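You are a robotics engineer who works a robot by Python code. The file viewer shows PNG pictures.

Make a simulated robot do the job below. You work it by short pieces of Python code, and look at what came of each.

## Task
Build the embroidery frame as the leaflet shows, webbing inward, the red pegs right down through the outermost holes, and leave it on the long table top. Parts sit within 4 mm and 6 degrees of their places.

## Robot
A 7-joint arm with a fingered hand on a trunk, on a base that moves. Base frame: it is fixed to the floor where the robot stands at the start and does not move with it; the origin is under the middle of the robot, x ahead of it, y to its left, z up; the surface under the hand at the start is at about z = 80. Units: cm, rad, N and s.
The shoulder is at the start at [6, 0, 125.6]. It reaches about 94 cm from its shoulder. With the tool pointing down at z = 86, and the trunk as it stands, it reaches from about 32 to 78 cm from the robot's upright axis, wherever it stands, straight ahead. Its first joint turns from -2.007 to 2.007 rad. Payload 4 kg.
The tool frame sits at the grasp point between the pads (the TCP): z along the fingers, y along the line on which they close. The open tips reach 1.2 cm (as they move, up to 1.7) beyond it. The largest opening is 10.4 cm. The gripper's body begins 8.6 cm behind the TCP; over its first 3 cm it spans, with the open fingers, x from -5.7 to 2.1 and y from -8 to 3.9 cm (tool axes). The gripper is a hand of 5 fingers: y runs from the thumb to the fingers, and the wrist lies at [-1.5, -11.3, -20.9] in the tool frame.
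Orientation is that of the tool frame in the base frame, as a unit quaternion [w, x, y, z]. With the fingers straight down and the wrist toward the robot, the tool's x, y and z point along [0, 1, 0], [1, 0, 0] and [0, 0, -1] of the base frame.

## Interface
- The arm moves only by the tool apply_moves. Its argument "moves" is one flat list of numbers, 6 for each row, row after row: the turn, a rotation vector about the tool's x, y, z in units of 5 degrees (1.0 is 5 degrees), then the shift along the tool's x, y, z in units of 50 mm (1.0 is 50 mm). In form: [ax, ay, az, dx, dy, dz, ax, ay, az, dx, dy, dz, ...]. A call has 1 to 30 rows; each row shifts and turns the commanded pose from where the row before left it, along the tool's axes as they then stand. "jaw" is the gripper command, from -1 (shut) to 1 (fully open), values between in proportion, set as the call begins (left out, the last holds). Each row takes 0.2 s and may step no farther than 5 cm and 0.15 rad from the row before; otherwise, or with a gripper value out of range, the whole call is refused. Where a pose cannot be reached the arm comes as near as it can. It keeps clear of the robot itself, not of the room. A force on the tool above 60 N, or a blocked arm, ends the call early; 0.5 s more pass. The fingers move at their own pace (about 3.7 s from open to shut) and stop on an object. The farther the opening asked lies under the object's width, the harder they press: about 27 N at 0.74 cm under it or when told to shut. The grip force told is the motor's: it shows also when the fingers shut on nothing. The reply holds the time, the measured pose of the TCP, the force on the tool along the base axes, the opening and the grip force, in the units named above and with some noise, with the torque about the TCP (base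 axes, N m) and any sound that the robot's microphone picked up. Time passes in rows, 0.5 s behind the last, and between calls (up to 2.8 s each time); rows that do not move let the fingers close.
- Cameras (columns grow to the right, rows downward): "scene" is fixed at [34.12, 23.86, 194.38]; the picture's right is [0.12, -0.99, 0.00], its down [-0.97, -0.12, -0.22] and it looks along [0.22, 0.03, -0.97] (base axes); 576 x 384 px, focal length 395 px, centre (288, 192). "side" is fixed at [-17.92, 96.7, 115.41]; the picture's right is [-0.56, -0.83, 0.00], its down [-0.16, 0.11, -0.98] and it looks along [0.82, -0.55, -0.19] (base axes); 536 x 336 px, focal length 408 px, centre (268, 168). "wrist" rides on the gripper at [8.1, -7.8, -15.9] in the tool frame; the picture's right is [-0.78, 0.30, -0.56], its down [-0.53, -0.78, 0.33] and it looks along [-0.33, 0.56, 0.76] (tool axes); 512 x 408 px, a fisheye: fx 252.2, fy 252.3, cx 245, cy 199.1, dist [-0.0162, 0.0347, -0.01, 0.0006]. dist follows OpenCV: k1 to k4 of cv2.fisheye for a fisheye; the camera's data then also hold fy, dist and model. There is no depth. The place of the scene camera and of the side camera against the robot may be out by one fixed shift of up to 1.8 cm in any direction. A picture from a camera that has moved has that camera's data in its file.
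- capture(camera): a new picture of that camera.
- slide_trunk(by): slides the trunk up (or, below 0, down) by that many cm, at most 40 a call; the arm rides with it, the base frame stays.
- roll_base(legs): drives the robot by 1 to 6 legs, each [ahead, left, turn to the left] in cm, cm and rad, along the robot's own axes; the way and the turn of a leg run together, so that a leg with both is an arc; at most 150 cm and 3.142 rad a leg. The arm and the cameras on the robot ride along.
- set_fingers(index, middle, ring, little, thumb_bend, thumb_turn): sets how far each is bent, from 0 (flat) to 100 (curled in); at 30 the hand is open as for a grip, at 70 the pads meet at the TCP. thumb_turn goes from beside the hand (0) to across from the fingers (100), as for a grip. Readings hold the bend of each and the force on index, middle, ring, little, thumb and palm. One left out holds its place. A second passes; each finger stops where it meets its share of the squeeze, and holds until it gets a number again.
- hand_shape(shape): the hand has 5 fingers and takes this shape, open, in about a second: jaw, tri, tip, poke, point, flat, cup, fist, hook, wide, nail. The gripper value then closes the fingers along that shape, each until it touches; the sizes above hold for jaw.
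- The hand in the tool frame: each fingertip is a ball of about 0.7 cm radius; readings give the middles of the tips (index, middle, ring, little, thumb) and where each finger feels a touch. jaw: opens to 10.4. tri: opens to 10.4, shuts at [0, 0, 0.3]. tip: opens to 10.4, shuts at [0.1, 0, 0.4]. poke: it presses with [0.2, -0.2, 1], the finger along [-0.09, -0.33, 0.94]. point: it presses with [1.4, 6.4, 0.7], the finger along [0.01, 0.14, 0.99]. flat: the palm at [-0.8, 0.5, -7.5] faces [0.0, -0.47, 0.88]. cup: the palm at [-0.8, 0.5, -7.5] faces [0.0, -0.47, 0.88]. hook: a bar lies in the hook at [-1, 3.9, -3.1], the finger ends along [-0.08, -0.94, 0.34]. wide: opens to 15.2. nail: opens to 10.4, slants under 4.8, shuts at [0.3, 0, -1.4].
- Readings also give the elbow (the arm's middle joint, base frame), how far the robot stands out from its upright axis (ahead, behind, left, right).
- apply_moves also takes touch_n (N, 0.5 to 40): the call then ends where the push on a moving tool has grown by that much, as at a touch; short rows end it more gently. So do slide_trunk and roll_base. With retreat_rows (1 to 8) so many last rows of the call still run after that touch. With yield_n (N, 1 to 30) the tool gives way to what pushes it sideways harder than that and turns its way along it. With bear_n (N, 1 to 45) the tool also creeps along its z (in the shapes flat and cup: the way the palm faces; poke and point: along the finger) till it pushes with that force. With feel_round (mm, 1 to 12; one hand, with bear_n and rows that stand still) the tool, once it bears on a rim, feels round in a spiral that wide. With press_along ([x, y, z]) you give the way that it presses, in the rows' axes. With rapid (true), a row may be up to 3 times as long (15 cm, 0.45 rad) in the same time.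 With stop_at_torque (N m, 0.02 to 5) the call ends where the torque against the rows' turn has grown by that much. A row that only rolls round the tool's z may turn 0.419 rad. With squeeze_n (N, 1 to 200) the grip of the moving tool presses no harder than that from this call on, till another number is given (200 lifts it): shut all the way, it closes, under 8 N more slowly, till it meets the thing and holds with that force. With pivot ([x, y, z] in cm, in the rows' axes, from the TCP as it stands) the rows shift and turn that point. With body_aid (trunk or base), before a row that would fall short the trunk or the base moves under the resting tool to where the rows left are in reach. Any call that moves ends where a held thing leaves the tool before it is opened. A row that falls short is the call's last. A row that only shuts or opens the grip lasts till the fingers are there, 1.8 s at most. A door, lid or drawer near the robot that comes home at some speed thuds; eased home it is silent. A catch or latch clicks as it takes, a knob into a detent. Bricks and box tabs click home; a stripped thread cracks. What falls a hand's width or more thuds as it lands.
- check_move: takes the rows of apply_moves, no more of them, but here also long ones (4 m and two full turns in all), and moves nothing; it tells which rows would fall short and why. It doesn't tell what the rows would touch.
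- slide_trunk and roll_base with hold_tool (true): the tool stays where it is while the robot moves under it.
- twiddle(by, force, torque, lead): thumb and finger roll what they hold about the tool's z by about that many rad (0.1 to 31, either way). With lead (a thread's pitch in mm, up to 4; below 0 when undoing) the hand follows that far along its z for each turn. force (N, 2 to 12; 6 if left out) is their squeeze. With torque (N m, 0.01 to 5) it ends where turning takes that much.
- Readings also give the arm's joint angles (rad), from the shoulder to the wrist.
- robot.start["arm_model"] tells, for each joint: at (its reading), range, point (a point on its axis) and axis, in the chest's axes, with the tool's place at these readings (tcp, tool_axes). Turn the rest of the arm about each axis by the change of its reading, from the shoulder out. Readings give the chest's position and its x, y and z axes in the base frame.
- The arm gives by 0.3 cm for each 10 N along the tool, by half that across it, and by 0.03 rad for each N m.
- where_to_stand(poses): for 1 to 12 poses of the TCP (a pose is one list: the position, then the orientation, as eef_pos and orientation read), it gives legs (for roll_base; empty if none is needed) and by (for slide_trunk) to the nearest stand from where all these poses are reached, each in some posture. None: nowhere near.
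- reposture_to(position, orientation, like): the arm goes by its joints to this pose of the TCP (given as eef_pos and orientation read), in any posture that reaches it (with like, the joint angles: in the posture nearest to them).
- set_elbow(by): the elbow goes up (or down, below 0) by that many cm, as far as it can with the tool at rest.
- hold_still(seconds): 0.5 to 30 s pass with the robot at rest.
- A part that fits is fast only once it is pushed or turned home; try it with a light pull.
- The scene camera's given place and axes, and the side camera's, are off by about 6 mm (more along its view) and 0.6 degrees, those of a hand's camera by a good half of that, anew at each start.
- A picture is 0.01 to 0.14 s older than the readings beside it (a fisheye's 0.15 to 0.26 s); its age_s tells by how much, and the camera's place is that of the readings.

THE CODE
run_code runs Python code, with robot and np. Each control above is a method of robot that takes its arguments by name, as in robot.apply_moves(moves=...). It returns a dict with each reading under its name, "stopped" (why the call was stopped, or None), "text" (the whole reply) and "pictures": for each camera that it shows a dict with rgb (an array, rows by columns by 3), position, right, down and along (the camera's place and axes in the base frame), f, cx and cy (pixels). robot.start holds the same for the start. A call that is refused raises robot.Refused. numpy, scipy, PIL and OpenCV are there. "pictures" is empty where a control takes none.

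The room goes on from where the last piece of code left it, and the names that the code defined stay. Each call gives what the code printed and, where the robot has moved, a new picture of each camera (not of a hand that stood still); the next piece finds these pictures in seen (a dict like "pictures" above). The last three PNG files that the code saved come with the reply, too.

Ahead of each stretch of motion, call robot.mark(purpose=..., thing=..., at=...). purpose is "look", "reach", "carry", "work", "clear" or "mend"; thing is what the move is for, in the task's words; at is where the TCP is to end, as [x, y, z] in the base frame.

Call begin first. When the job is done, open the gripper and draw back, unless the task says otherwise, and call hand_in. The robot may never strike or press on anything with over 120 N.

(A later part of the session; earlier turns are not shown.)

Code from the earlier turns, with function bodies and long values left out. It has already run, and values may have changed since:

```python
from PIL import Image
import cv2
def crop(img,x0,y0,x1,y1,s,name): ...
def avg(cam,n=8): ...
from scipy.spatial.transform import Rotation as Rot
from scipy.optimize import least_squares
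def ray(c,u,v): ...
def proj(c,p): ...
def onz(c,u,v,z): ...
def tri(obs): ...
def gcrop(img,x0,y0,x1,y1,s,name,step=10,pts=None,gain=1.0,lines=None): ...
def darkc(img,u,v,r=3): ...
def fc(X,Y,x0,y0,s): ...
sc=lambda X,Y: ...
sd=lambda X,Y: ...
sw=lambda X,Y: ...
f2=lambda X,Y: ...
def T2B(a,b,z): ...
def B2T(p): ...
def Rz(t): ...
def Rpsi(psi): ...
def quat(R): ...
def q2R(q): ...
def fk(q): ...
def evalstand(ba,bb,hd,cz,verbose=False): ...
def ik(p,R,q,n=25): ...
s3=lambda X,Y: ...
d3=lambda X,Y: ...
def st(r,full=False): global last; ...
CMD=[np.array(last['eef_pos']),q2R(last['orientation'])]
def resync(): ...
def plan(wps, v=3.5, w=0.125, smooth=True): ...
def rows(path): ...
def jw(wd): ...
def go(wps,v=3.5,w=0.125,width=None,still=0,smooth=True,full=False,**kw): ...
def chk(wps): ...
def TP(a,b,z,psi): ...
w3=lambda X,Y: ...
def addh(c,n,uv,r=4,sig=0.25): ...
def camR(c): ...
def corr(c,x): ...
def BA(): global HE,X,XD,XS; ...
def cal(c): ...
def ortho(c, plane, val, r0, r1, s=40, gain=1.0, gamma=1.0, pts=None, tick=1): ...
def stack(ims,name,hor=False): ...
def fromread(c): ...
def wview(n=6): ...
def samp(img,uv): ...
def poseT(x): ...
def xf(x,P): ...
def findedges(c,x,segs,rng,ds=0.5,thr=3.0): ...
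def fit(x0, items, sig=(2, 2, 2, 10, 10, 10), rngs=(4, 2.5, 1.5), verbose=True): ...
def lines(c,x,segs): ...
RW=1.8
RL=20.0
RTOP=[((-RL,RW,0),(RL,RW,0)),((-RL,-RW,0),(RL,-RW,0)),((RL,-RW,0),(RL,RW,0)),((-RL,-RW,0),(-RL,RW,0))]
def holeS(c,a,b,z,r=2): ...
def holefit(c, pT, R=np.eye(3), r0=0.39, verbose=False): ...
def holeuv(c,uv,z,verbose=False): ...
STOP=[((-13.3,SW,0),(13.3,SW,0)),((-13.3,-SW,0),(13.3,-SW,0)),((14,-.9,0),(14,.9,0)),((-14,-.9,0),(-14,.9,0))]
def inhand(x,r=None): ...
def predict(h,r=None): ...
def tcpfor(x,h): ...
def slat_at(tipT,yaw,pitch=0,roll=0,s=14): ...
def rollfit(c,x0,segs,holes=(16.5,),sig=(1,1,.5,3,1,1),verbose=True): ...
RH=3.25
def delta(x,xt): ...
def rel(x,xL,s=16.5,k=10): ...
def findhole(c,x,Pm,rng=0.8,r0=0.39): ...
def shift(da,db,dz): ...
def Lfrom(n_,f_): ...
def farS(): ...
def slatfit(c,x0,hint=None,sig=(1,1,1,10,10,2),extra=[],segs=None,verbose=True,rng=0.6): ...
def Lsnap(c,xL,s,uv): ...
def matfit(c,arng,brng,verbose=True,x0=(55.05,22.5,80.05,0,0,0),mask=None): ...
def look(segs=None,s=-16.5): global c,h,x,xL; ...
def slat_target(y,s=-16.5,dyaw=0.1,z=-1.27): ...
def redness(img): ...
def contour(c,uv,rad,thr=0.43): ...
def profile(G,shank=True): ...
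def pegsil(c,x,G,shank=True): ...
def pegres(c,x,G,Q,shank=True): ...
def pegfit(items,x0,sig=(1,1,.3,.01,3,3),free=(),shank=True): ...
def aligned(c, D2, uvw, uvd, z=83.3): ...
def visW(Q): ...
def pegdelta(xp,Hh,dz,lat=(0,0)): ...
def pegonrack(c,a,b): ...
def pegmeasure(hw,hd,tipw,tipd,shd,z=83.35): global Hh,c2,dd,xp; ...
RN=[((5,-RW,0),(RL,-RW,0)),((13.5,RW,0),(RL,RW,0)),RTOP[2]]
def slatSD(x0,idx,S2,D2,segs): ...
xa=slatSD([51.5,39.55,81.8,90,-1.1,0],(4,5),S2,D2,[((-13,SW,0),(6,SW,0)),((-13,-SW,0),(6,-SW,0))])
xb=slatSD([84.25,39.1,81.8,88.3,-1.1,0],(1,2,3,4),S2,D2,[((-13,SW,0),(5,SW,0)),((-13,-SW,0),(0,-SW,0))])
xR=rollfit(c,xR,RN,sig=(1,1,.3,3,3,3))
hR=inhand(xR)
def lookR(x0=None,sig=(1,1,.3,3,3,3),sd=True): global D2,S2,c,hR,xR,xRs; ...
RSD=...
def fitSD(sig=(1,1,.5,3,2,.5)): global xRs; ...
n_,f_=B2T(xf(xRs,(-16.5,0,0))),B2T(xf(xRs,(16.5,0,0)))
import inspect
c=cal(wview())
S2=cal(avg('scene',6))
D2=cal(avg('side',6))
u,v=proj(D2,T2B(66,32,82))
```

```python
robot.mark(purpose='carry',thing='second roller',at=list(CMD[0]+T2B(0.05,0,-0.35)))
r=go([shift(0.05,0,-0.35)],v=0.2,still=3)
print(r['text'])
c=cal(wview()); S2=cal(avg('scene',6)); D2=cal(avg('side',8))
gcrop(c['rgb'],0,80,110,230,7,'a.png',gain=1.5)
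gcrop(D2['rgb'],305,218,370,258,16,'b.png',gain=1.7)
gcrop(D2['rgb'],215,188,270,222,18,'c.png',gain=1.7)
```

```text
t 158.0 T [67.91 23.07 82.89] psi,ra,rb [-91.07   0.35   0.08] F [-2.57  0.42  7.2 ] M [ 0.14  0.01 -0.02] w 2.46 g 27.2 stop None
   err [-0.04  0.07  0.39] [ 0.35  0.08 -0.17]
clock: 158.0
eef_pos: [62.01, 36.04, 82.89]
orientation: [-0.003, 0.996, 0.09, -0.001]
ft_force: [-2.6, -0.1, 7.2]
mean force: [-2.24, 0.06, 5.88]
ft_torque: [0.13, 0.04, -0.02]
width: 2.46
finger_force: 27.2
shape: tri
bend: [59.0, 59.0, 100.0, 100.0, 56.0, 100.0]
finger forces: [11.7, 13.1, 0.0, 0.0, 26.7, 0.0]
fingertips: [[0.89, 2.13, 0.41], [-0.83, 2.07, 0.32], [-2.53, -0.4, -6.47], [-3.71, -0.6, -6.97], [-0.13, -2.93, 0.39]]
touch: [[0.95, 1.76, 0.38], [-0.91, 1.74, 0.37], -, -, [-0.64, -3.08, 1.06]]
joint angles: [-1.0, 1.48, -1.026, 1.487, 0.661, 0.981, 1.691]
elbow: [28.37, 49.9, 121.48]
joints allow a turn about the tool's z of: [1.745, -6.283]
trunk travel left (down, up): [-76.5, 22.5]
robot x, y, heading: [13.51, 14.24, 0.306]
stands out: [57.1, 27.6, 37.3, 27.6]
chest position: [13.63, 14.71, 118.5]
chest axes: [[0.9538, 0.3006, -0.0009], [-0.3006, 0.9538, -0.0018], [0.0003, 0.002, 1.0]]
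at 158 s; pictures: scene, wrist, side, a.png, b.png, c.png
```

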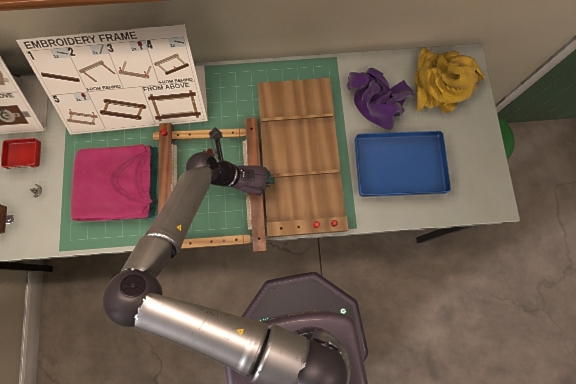

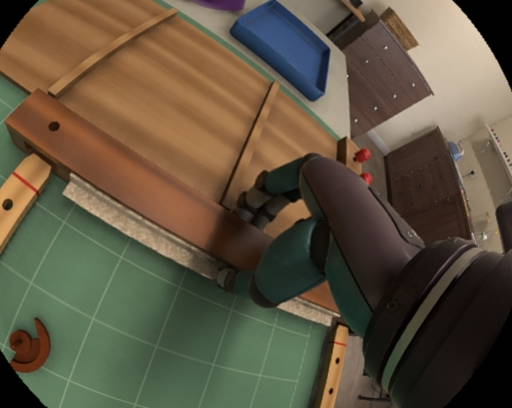

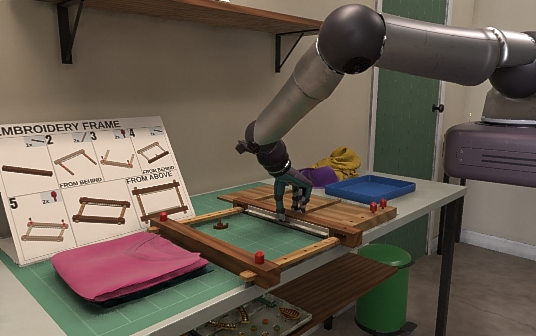

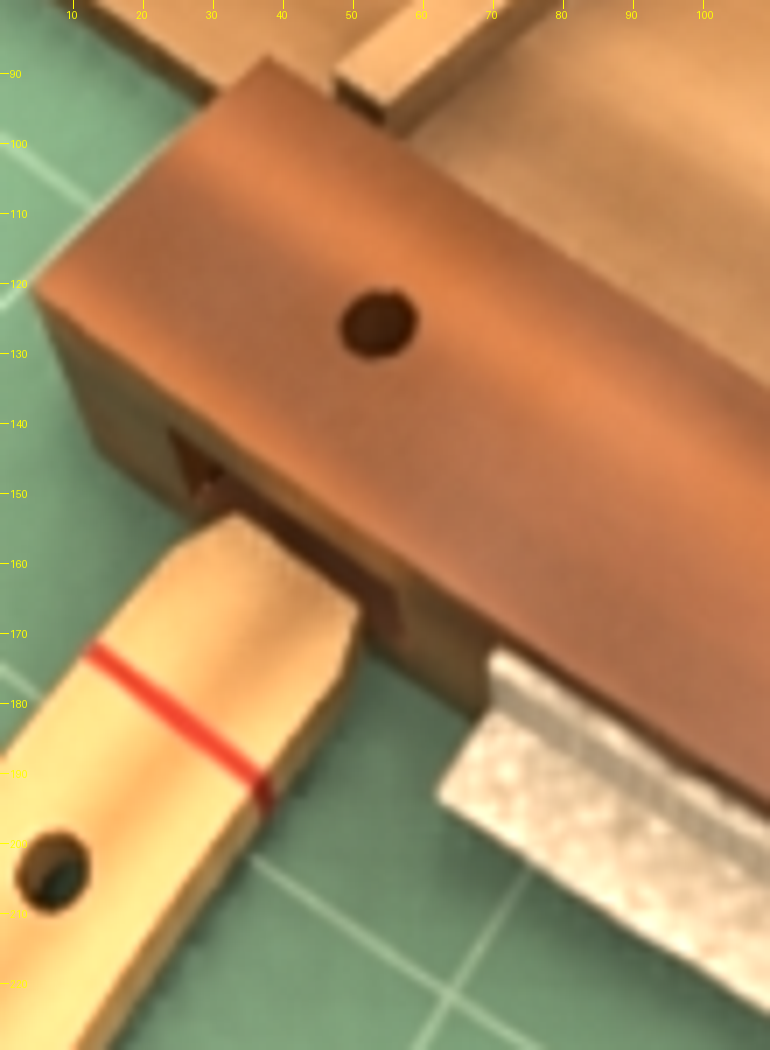

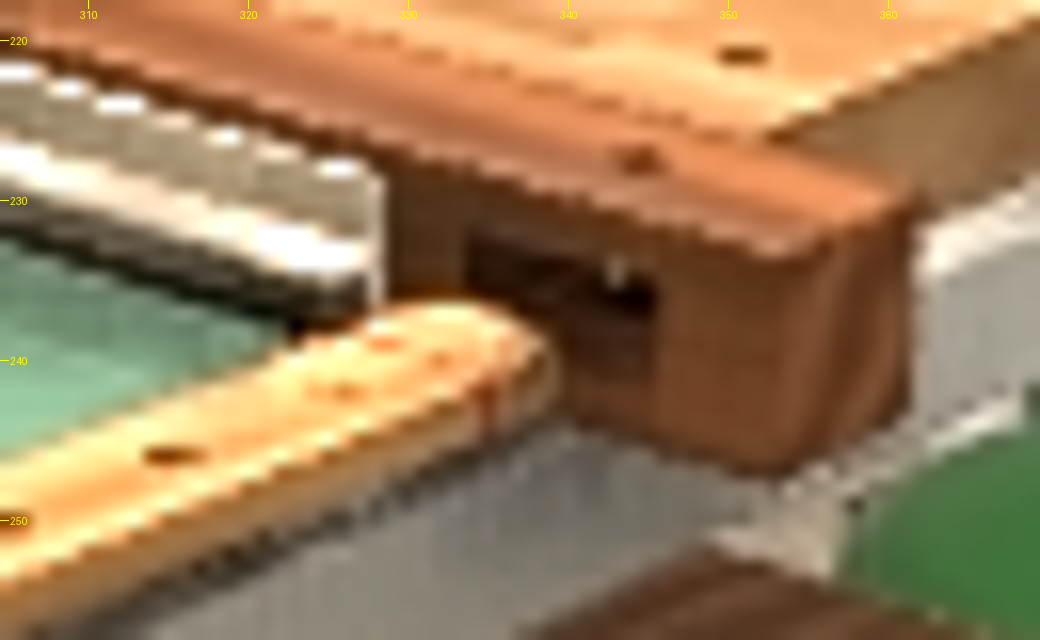

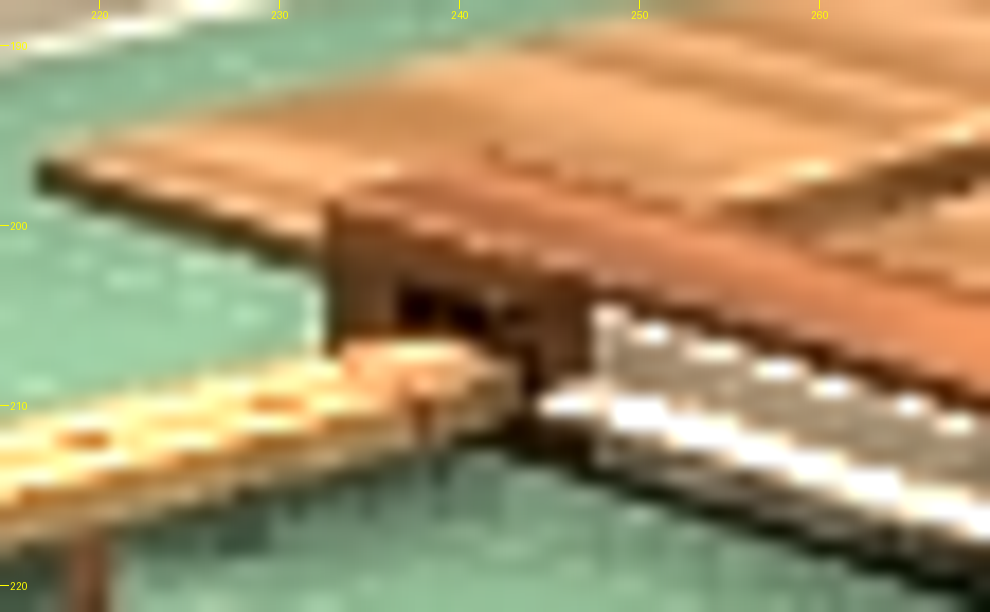

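```python
D2=cal(avg('side',30)); c=cal(avg('wrist',10))
gcrop(D2['rgb'],326,226,356,250,32,'a.png',gain=3.0,step=2)
gcrop(D2['rgb'],228,196,252,216,36,'b.png',gain=3.0,step=2)
gcrop(c['rgb'],318,305,362,355,18,'c.png',gain=2.0,step=5)
for p in [(50.8,25.58,81.56),(50.8,25.58,80.76),(50.8,24.85,80.76),(50.8,24.85,81.56),(83.13,25.09,81.7),(83.13,25.09,80.9)]: print(p,proj(D2,T2B(*p)))
```

```text
(50.8, 25.58, 81.56) [339.68 238.23]
(50.8, 25.58, 80.76) [339.56 241.65]
(50.8, 24.85, 80.76) [341.46 240.78]
(50.8, 24.85, 81.56) [341.58 237.38]
(83.13, 25.09, 81.7) [243.34 207.51]
(83.13, 25.09, 80.9) [243.38 210.29]
at 158 s; pictures: a.png, b.png, c.png
```

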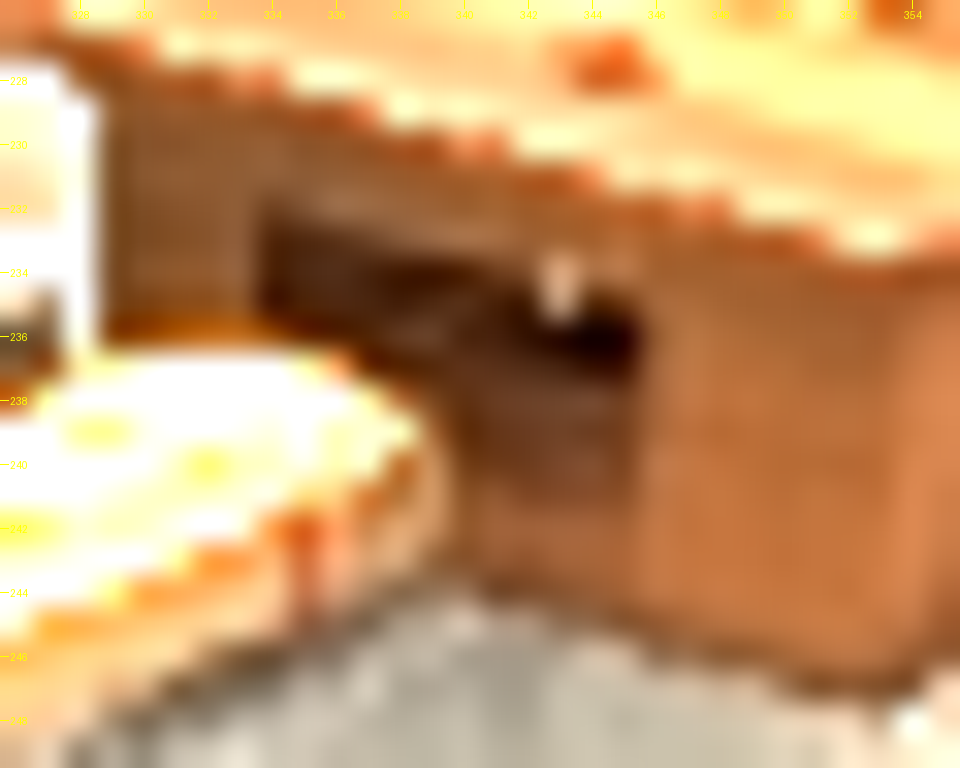

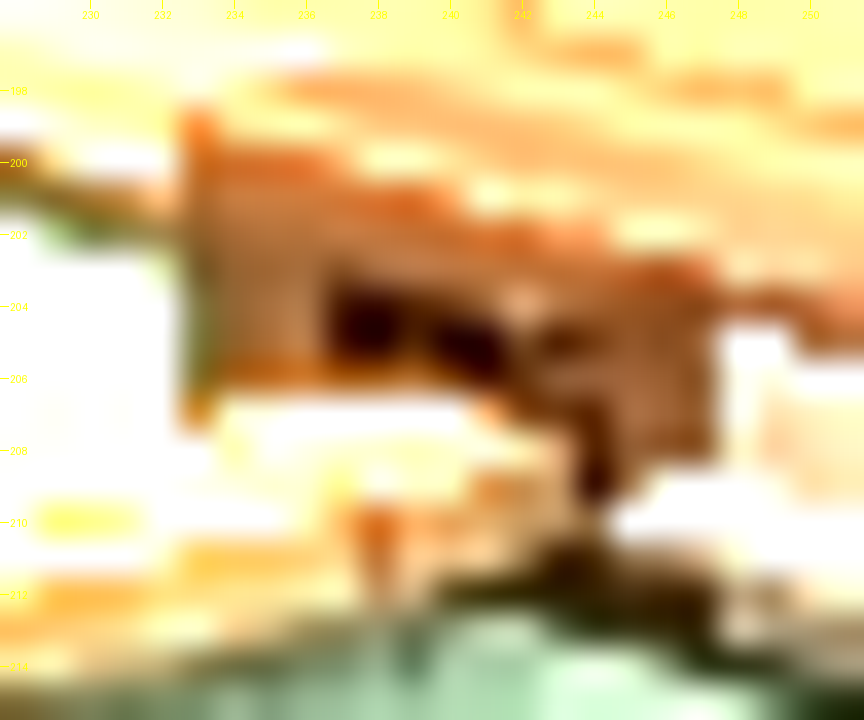

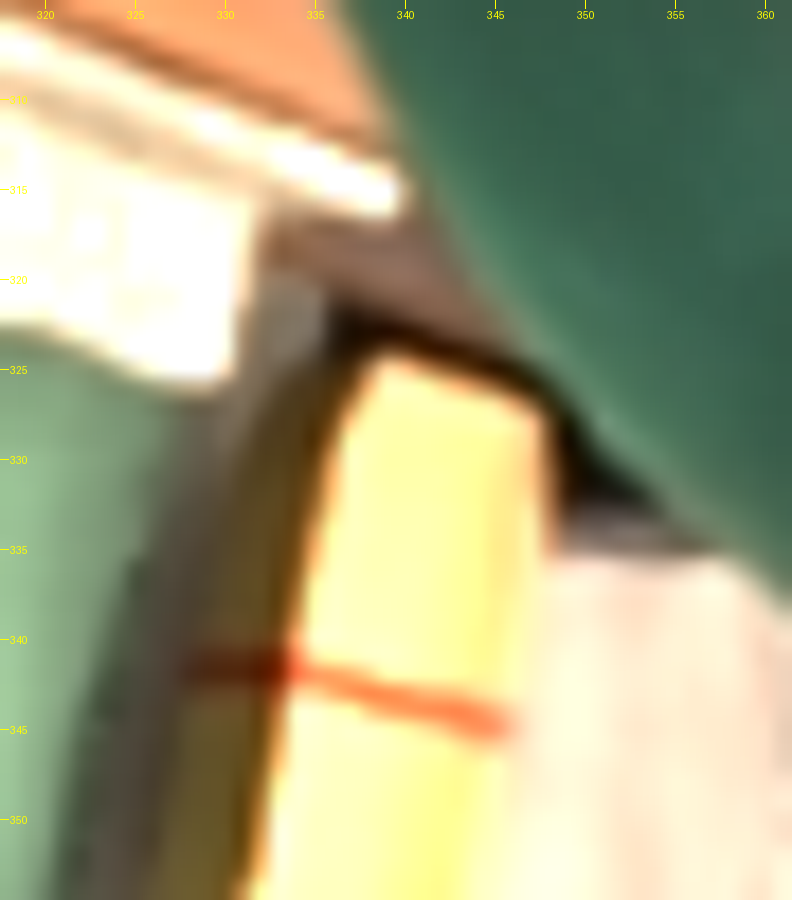

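```python
S0=cal(avg('scene',12)); D0=cal(avg('side',12))
robot.mark(purpose='work',thing='second roller',at=list(T2B(67.85,29.3,82.9)))
p,R=shift(-0.05,0.9,0.18)
r=go([(p,Rz(-1.0)@R)] if False else [(p,Rot.from_euler('z',-1.0,degrees=True).as_matrix()@R)],v=0.2,still=3)
print(r['text'].split('\n')[4])
c=cal(wview()); S2=cal(avg('scene',12)); D2=cal(avg('side',12))
def track(A,B,u,v,h=6):
    a=cv2.cvtColor(np.asarray(A['rgb'],np.float32),cv2.COLOR_RGB2GRAY); b=cv2.cvtColor(np.asarray(B['rgb'],np.float32),cv2.COLOR_RGB2GRAY)
    T=cv2.getRectSubPix(a,(2*h+1,2*h+1),(float(u),float(v)))
    from scipy.ndimage import map_coordinates as mc
    yy,xx=np.mgrid[-h:h+1,-h:h+1]
    T=mc(a,[yy+v,xx+u],order=3)
    f=lambda y:(mc(b,[yy+v+y[1],xx+u+y[0]],order=3)*y[2]+y[3]-T).ravel()
    return least_squares(f,[0.01,0.01,1,0.01],diff_step=None,x_scale=[1,1,.1,10],jac=lambda y:np.stack([(f(y+e)-f(y-e))/(2*np.linalg.norm(e)) for e in np.diag([.05,.05,.01,.1])],1)).x[:2]
print('far peg',track(S0,S2,163,132,5),'near peg side',track(D0,D2,259,256,7),'far slat hole',track(S0,S2,232,132,4),'near slat hole',track(S0,S2,235.5,239,4))
gcrop(c['rgb'],0,80,110,230,6,'a.png',gain=1.5)
gcrop(D2['rgb'],215,188,370,275,7,'b.png',gain=1.7)
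gcrop(S2['rgb'],145,110,285,265,6,'c.png')
```

```text
t 159.9 T [67.8  24.07 83.01] psi,ra,rb [-91.76   0.23  -0.03] F [-0.45 -2.25  2.  ] M [-0.   -0.02  0.03] w 2.46 g 27.3 stop None
   err [-0.1   0.17  0.33] [ 0.23 -0.03  0.14]
mean force: [0.7, -1.74, 2.04]
far peg [-0.03 -0.  ] near peg side [-0.03  0.02] far slat hole [-0.11  0.  ] near slat hole [-0.09  0.06]
at 160 s; pictures: scene, wrist, side, a.png, b.png, c.png
```

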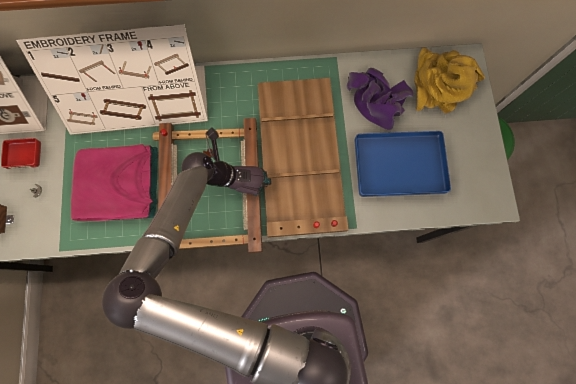

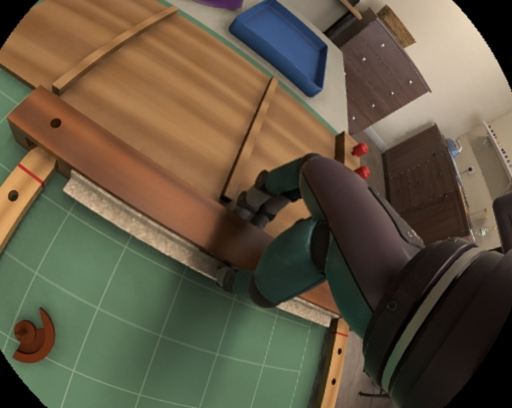

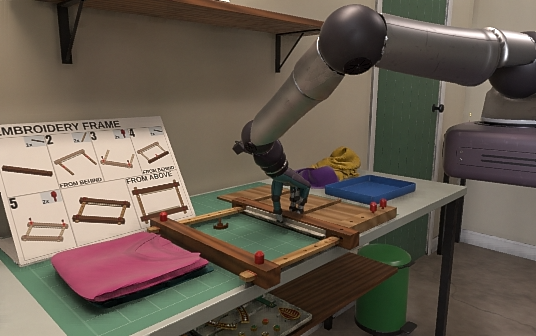

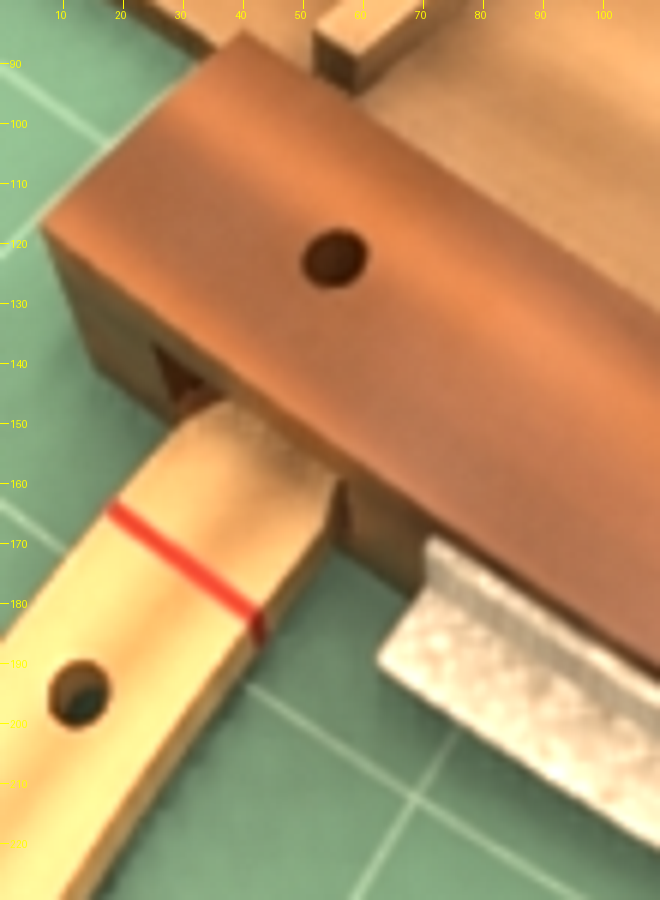

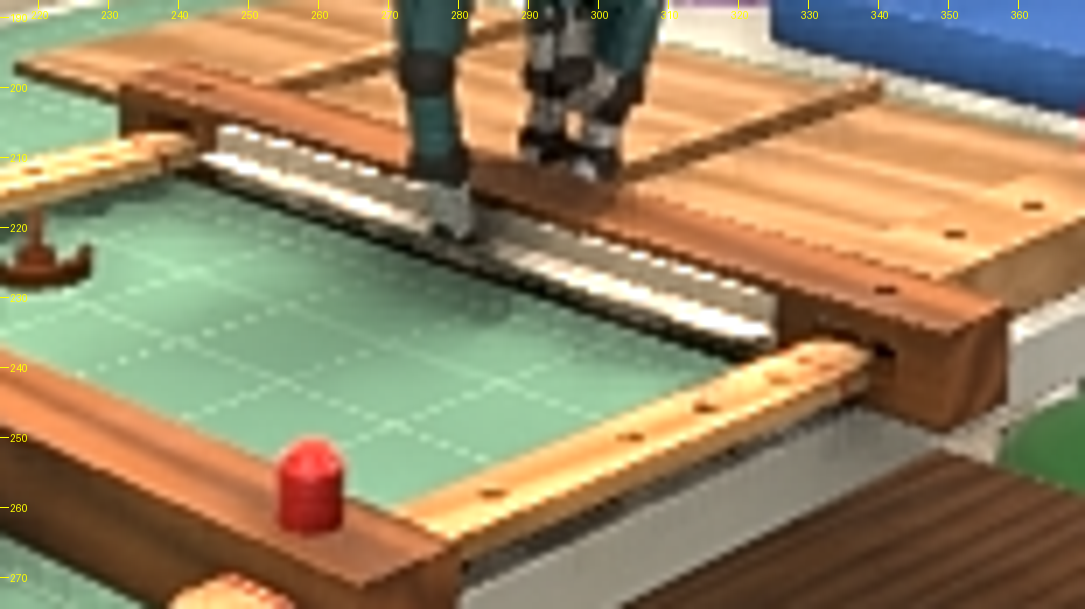

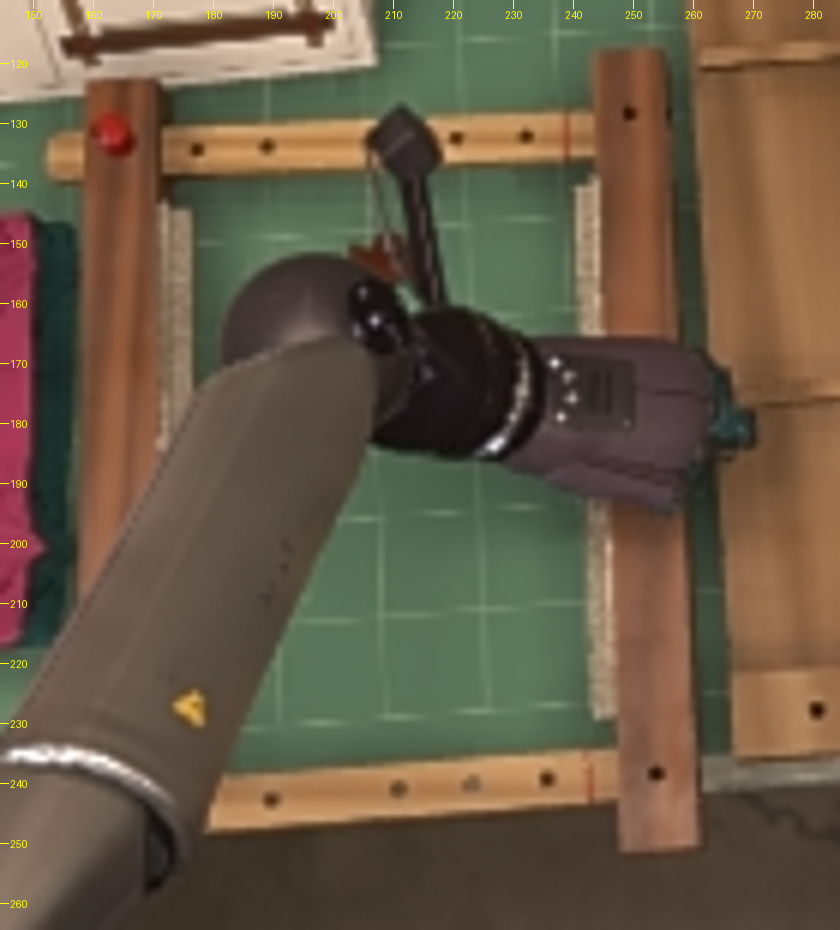

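```python
def SH(u,v,z,S=None):
    S=S or S2
    uv=darkc(S['rgb'],u,v,2); return B2T(onz(S,*uv,z)),uv
print('R far',SH(249.3,128.3,83.35)); print('R near',SH(253.7,238.5,83.3))
print('far slat',SH(232,132,81.85),SH(220.5,132.4,81.85),SH(189,134,82.0),SH(177.3,134.4,82.05))
print('near slat',SH(235.6,239.3,81.75),SH(223,240,81.8),SH(210.8,241,81.85),SH(189.7,242.7,81.95))
uv=darkc(c['rgb'],55.3,122.5,4); print('wrist R far',B2T(onz(c,*uv,83.35)),uv)
print('wrist slat far',B2T(onz(c,12.7,195.2,81.85)))
print('wrist red line',B2T(onz(c,17.8,163.7,81.85)),B2T(onz(c,42.5,182.5,81.85)))
```

```text
R far (array([84.19, 23.82, 83.35]), array([249.36, 128.46]))
R near (array([51.32, 24.34, 83.3 ]), array([253.82, 238.48]))
far slat (array([83.95, 29.16, 81.85]), array([232.22, 132.36])) (array([84.17, 32.66, 81.85]), array([220.57, 132.51])) (array([84.39, 42.12, 82.  ]), array([189.05, 133.87])) (array([84.44, 45.62, 82.05]), array([177.33, 134.47]))
near slat (array([51.62, 29.63, 81.75]), array([235.6 , 239.47])) (array([51.61, 33.17, 81.8 ]), array([223.06, 240.42])) (array([51.67, 36.6 , 81.85]), array([210.88, 241.11])) (array([51.67, 42.54, 81.95]), array([189.76, 242.69]))
wrist R far [84.06 23.76 83.35] [ 57.14 123.69]
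wrist slat far [84.01 29.26 81.85]
wrist red line [85.17 27.29 81.85] [82.69 27.35 81.85]
at 160 s; pictures: none, as the robot has not moved
```

```python
r=go([shift(0.08,4.9,0.08)],v=0.4,still=3,touch_n=10)
print(r['text'].split('\n')[4])
c=cal(wview()); S2=cal(avg('scene',12)); D2=cal(avg('side',12))
print('far peg',track(S0,S2,163,132,5),'near peg side',track(D0,D2,259,256,7))
gcrop(c['rgb'],0,60,130,230,6,'a.png',gain=1.3)
gcrop(D2['rgb'],200,188,370,275,7,'b.png',gain=1.7)
gcrop(S2['rgb'],145,110,285,265,6,'c.png')
```

```text
t 163.5 T [67.76 28.81 82.87] psi,ra,rb [-91.76   0.35   0.07] F [ 0.07 -2.67 -0.7 ] M [0.09 0.01 0.05] w 2.44 g 27.1 stop None
   err [-0.22  0.01  0.11] [0.35 0.07 0.14]
mean force: [0.78, -3.06, -0.07]
far peg [-2.89  0.26] near peg side [-1.99  0.82]
at 164 s; pictures: scene, wrist, side, a.png, b.png, c.png
```

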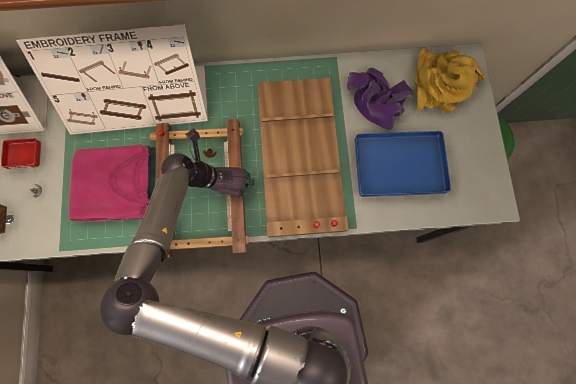

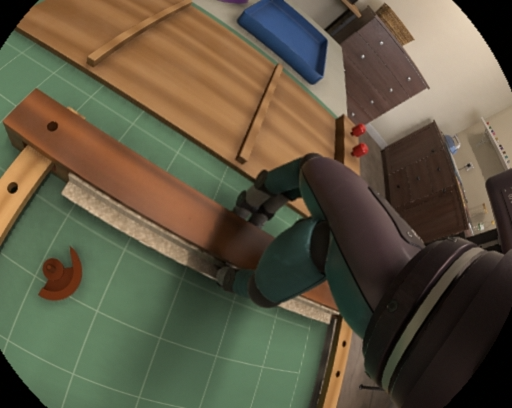

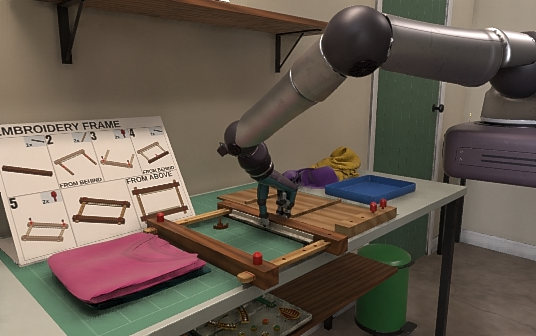

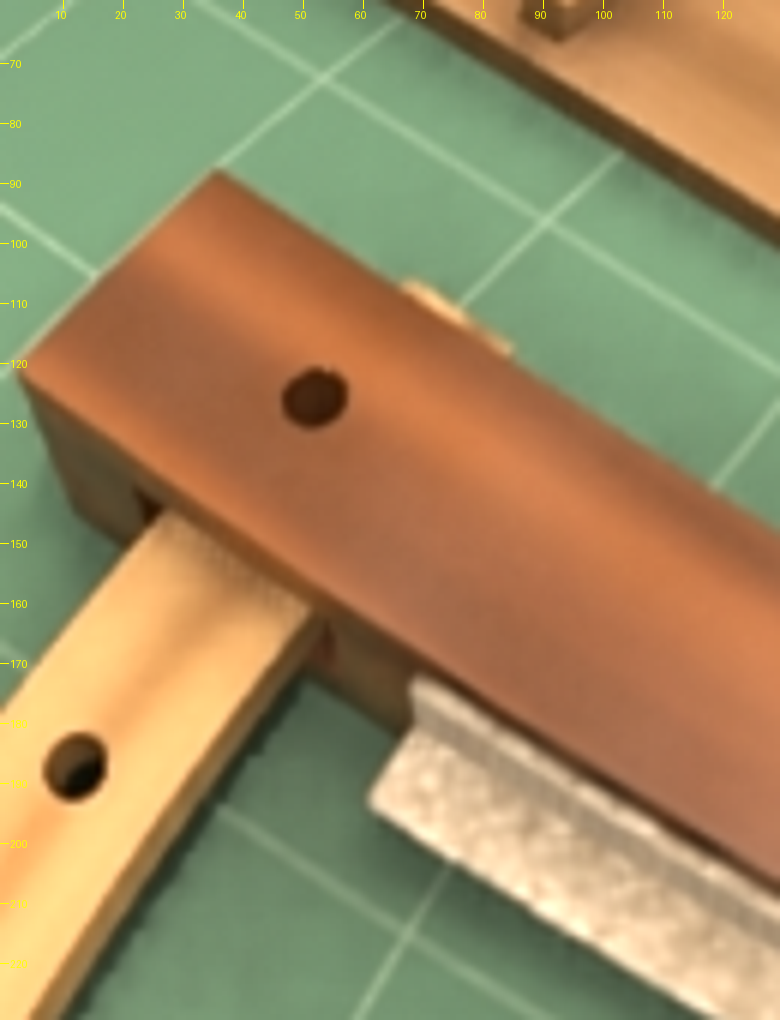

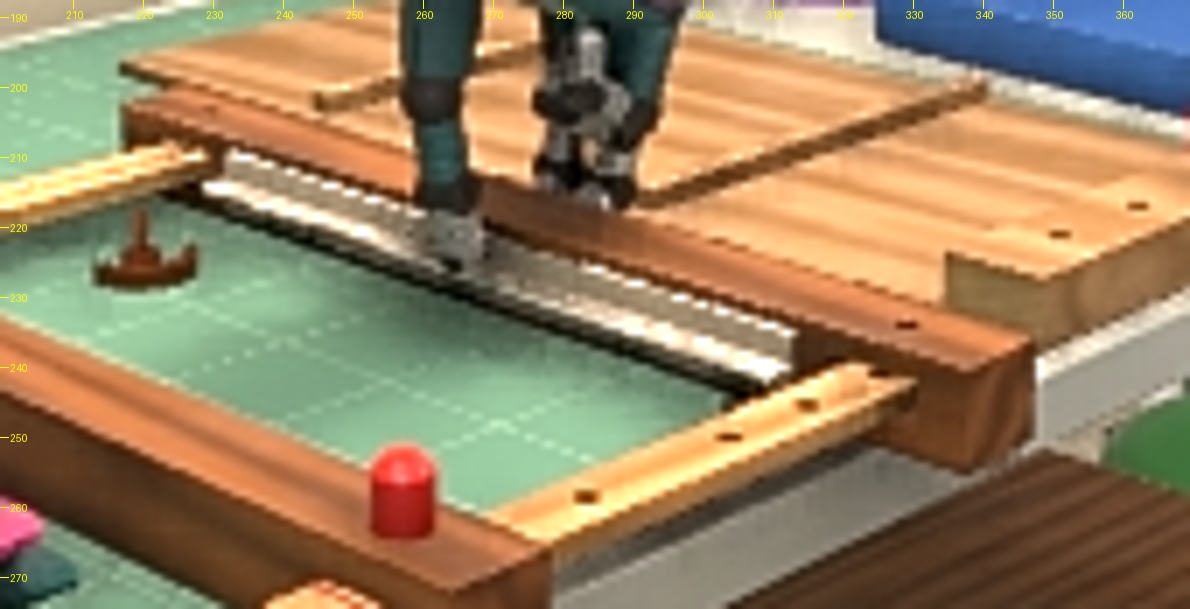

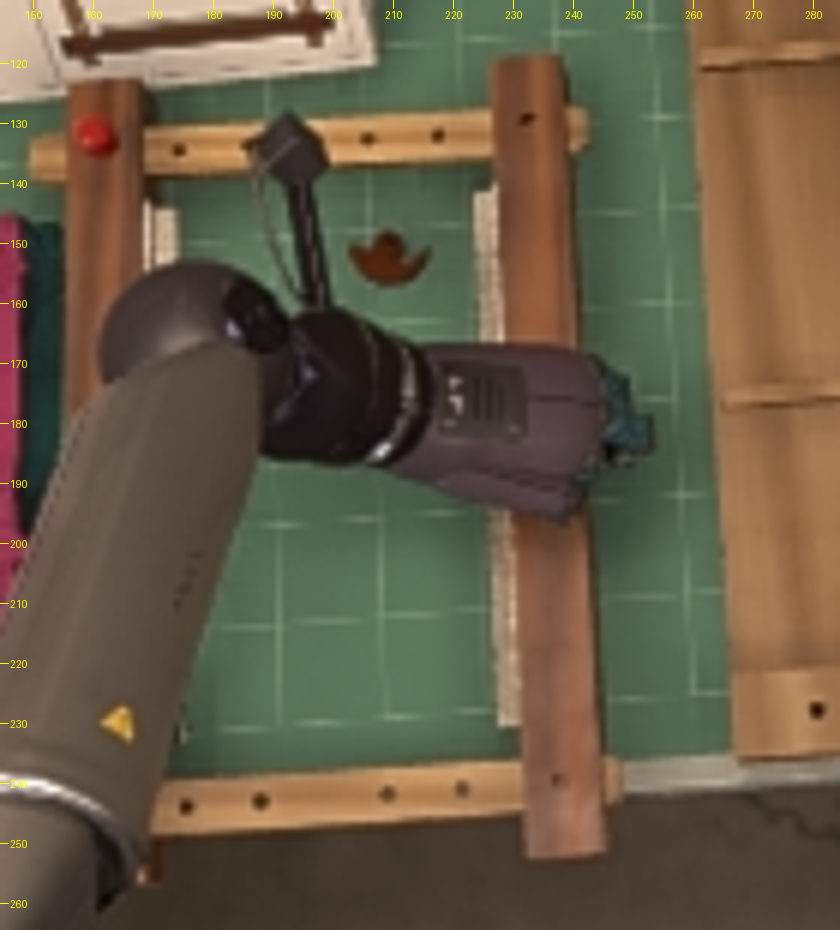

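```python
print('R far',SH(232.3,129.2,83.35)); print('R near',SH(237.6,239.4,83.3))
print('far slat',SH(217.5,132,82.08),SH(205.7,132.5,82.08),SH(174.3,134.4,82.08))
print('near slat',SH(221.5,241,82.03),SH(209,241.8,82.03),SH(187.8,243,82.03),SH(175.5,244,82.03))
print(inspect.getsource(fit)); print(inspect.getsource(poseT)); print(RN,RSD,RW)
lookR()
print(xR)
r=robot.hold_still(seconds=0.5) if False else None
def box(x): return [[proj(D2,xf(x,p)) for p in L] for L in ([(-20,RW,0),(-20,-RW,0),(-20,-RW,-3.25),(-20,RW,-3.25),(-20,RW,0),(-10,RW,0)],)]
gcrop(D2['rgb'],318,228,354,260,26,'a.png',gain=2.2,step=2)
print(box(xR))
```

```text
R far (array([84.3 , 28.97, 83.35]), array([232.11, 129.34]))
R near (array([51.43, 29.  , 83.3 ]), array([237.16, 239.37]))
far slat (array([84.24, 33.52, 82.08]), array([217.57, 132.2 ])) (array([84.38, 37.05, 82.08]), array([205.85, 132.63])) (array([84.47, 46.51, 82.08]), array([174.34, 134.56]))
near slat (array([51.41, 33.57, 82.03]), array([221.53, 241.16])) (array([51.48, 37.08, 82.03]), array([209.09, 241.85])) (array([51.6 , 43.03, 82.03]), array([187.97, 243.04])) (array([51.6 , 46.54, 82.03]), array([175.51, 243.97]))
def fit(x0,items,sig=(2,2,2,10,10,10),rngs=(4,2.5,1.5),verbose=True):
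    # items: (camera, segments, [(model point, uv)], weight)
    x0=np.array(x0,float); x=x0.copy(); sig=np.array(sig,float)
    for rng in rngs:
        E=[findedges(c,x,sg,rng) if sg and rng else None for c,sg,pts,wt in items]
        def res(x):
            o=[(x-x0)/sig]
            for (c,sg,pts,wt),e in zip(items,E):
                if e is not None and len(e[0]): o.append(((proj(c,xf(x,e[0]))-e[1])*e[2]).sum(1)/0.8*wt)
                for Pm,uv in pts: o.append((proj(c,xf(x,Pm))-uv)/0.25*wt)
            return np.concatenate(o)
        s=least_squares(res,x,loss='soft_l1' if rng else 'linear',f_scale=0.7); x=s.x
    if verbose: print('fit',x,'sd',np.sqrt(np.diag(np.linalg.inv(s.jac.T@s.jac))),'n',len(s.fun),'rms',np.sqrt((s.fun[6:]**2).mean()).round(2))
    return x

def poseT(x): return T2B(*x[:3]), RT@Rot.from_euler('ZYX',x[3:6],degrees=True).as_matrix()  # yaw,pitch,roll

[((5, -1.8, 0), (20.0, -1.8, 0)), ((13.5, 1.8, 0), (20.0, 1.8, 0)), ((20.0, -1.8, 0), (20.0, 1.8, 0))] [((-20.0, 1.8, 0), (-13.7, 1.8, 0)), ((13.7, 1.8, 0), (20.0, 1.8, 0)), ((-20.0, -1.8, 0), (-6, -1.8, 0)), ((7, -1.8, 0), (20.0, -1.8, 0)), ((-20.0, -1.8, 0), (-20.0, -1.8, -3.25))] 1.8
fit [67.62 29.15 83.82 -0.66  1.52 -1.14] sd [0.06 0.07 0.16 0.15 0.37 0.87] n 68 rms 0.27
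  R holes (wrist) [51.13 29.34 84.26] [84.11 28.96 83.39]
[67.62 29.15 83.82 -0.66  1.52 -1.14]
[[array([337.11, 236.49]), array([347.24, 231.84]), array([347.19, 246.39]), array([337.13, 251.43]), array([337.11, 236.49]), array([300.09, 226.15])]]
at 164 s; pictures: a.png
```

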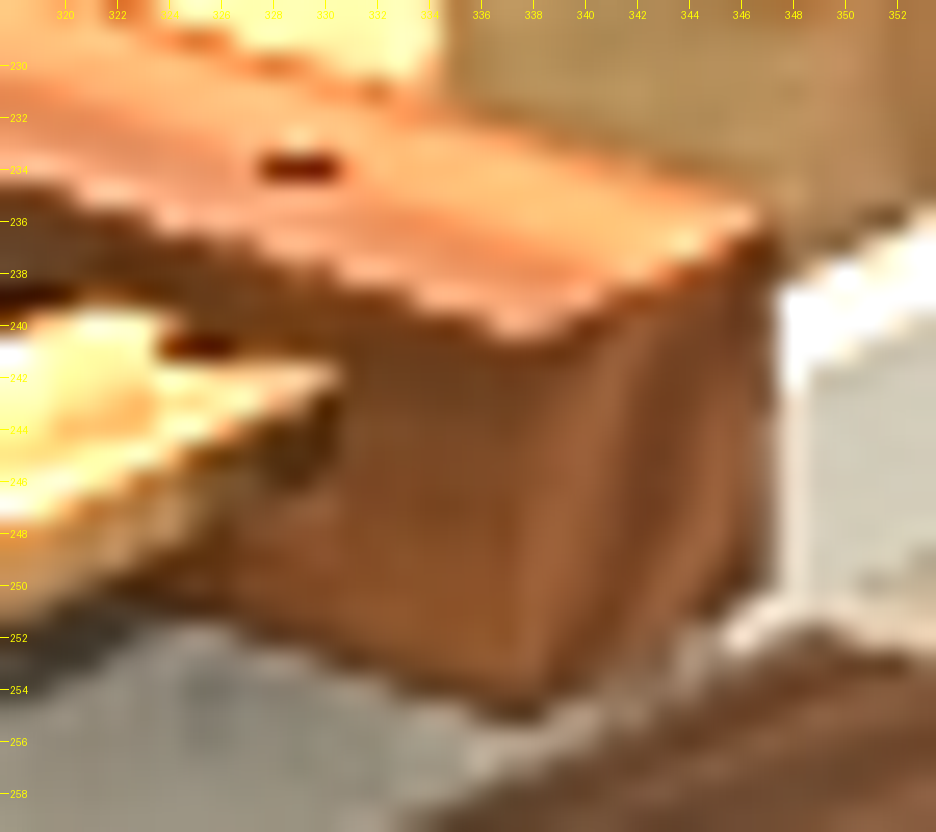

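```python
S1,D1=S2,D2
Ra=lambda d: Rot.from_rotvec(np.radians(d)*T2B(1,0,0)).as_matrix()
p,R=shift(0,-0.10,-0.06); R2=Ra(2.2)@R
robot.mark(purpose='work',thing='second roller',at=list(p+T2B(0,0.9,0)))
r=go([(p,R2),(p+T2B(0,0.85,0),R2)],v=0.2,w=0.02,still=3,touch_n=10)
print(r['text'].split('\n')[4])
def chkR():
    global c,S2,D2
    c=cal(avg('wrist',4)); S2=cal(avg('scene',16)); D2=cal(avg('side',12))
    print('far peg',track(S1,S2,160,132.3,5),'near peg side',track(D1,D2,257,257,7))
    gcrop(c['rgb'],0,60,130,230,6,'a.png',gain=1.3)
    gcrop(D2['rgb'],200,188,370,275,7,'b.png',gain=1.7)
    gcrop(S2['rgb'],145,110,285,265,6,'c.png')
chkR()
```

```text
t 166.0 T [67.85 29.47 82.81] psi,ra,rb [-91.98   2.1    0.22] F [-0.61 -2.53  1.6 ] M [-0.01  0.01  0.  ] w 2.45 g 26.7 stop None
   err [-0.13 -0.08  0.11] [-0.1   0.22 -0.08]
mean force: [0.64, -2.53, 2.07]
far peg [ 0.01 -0.03] near peg side [-0.11  0.  ]
at 166 s; pictures: scene, wrist, side, a.png, b.png, c.png
```

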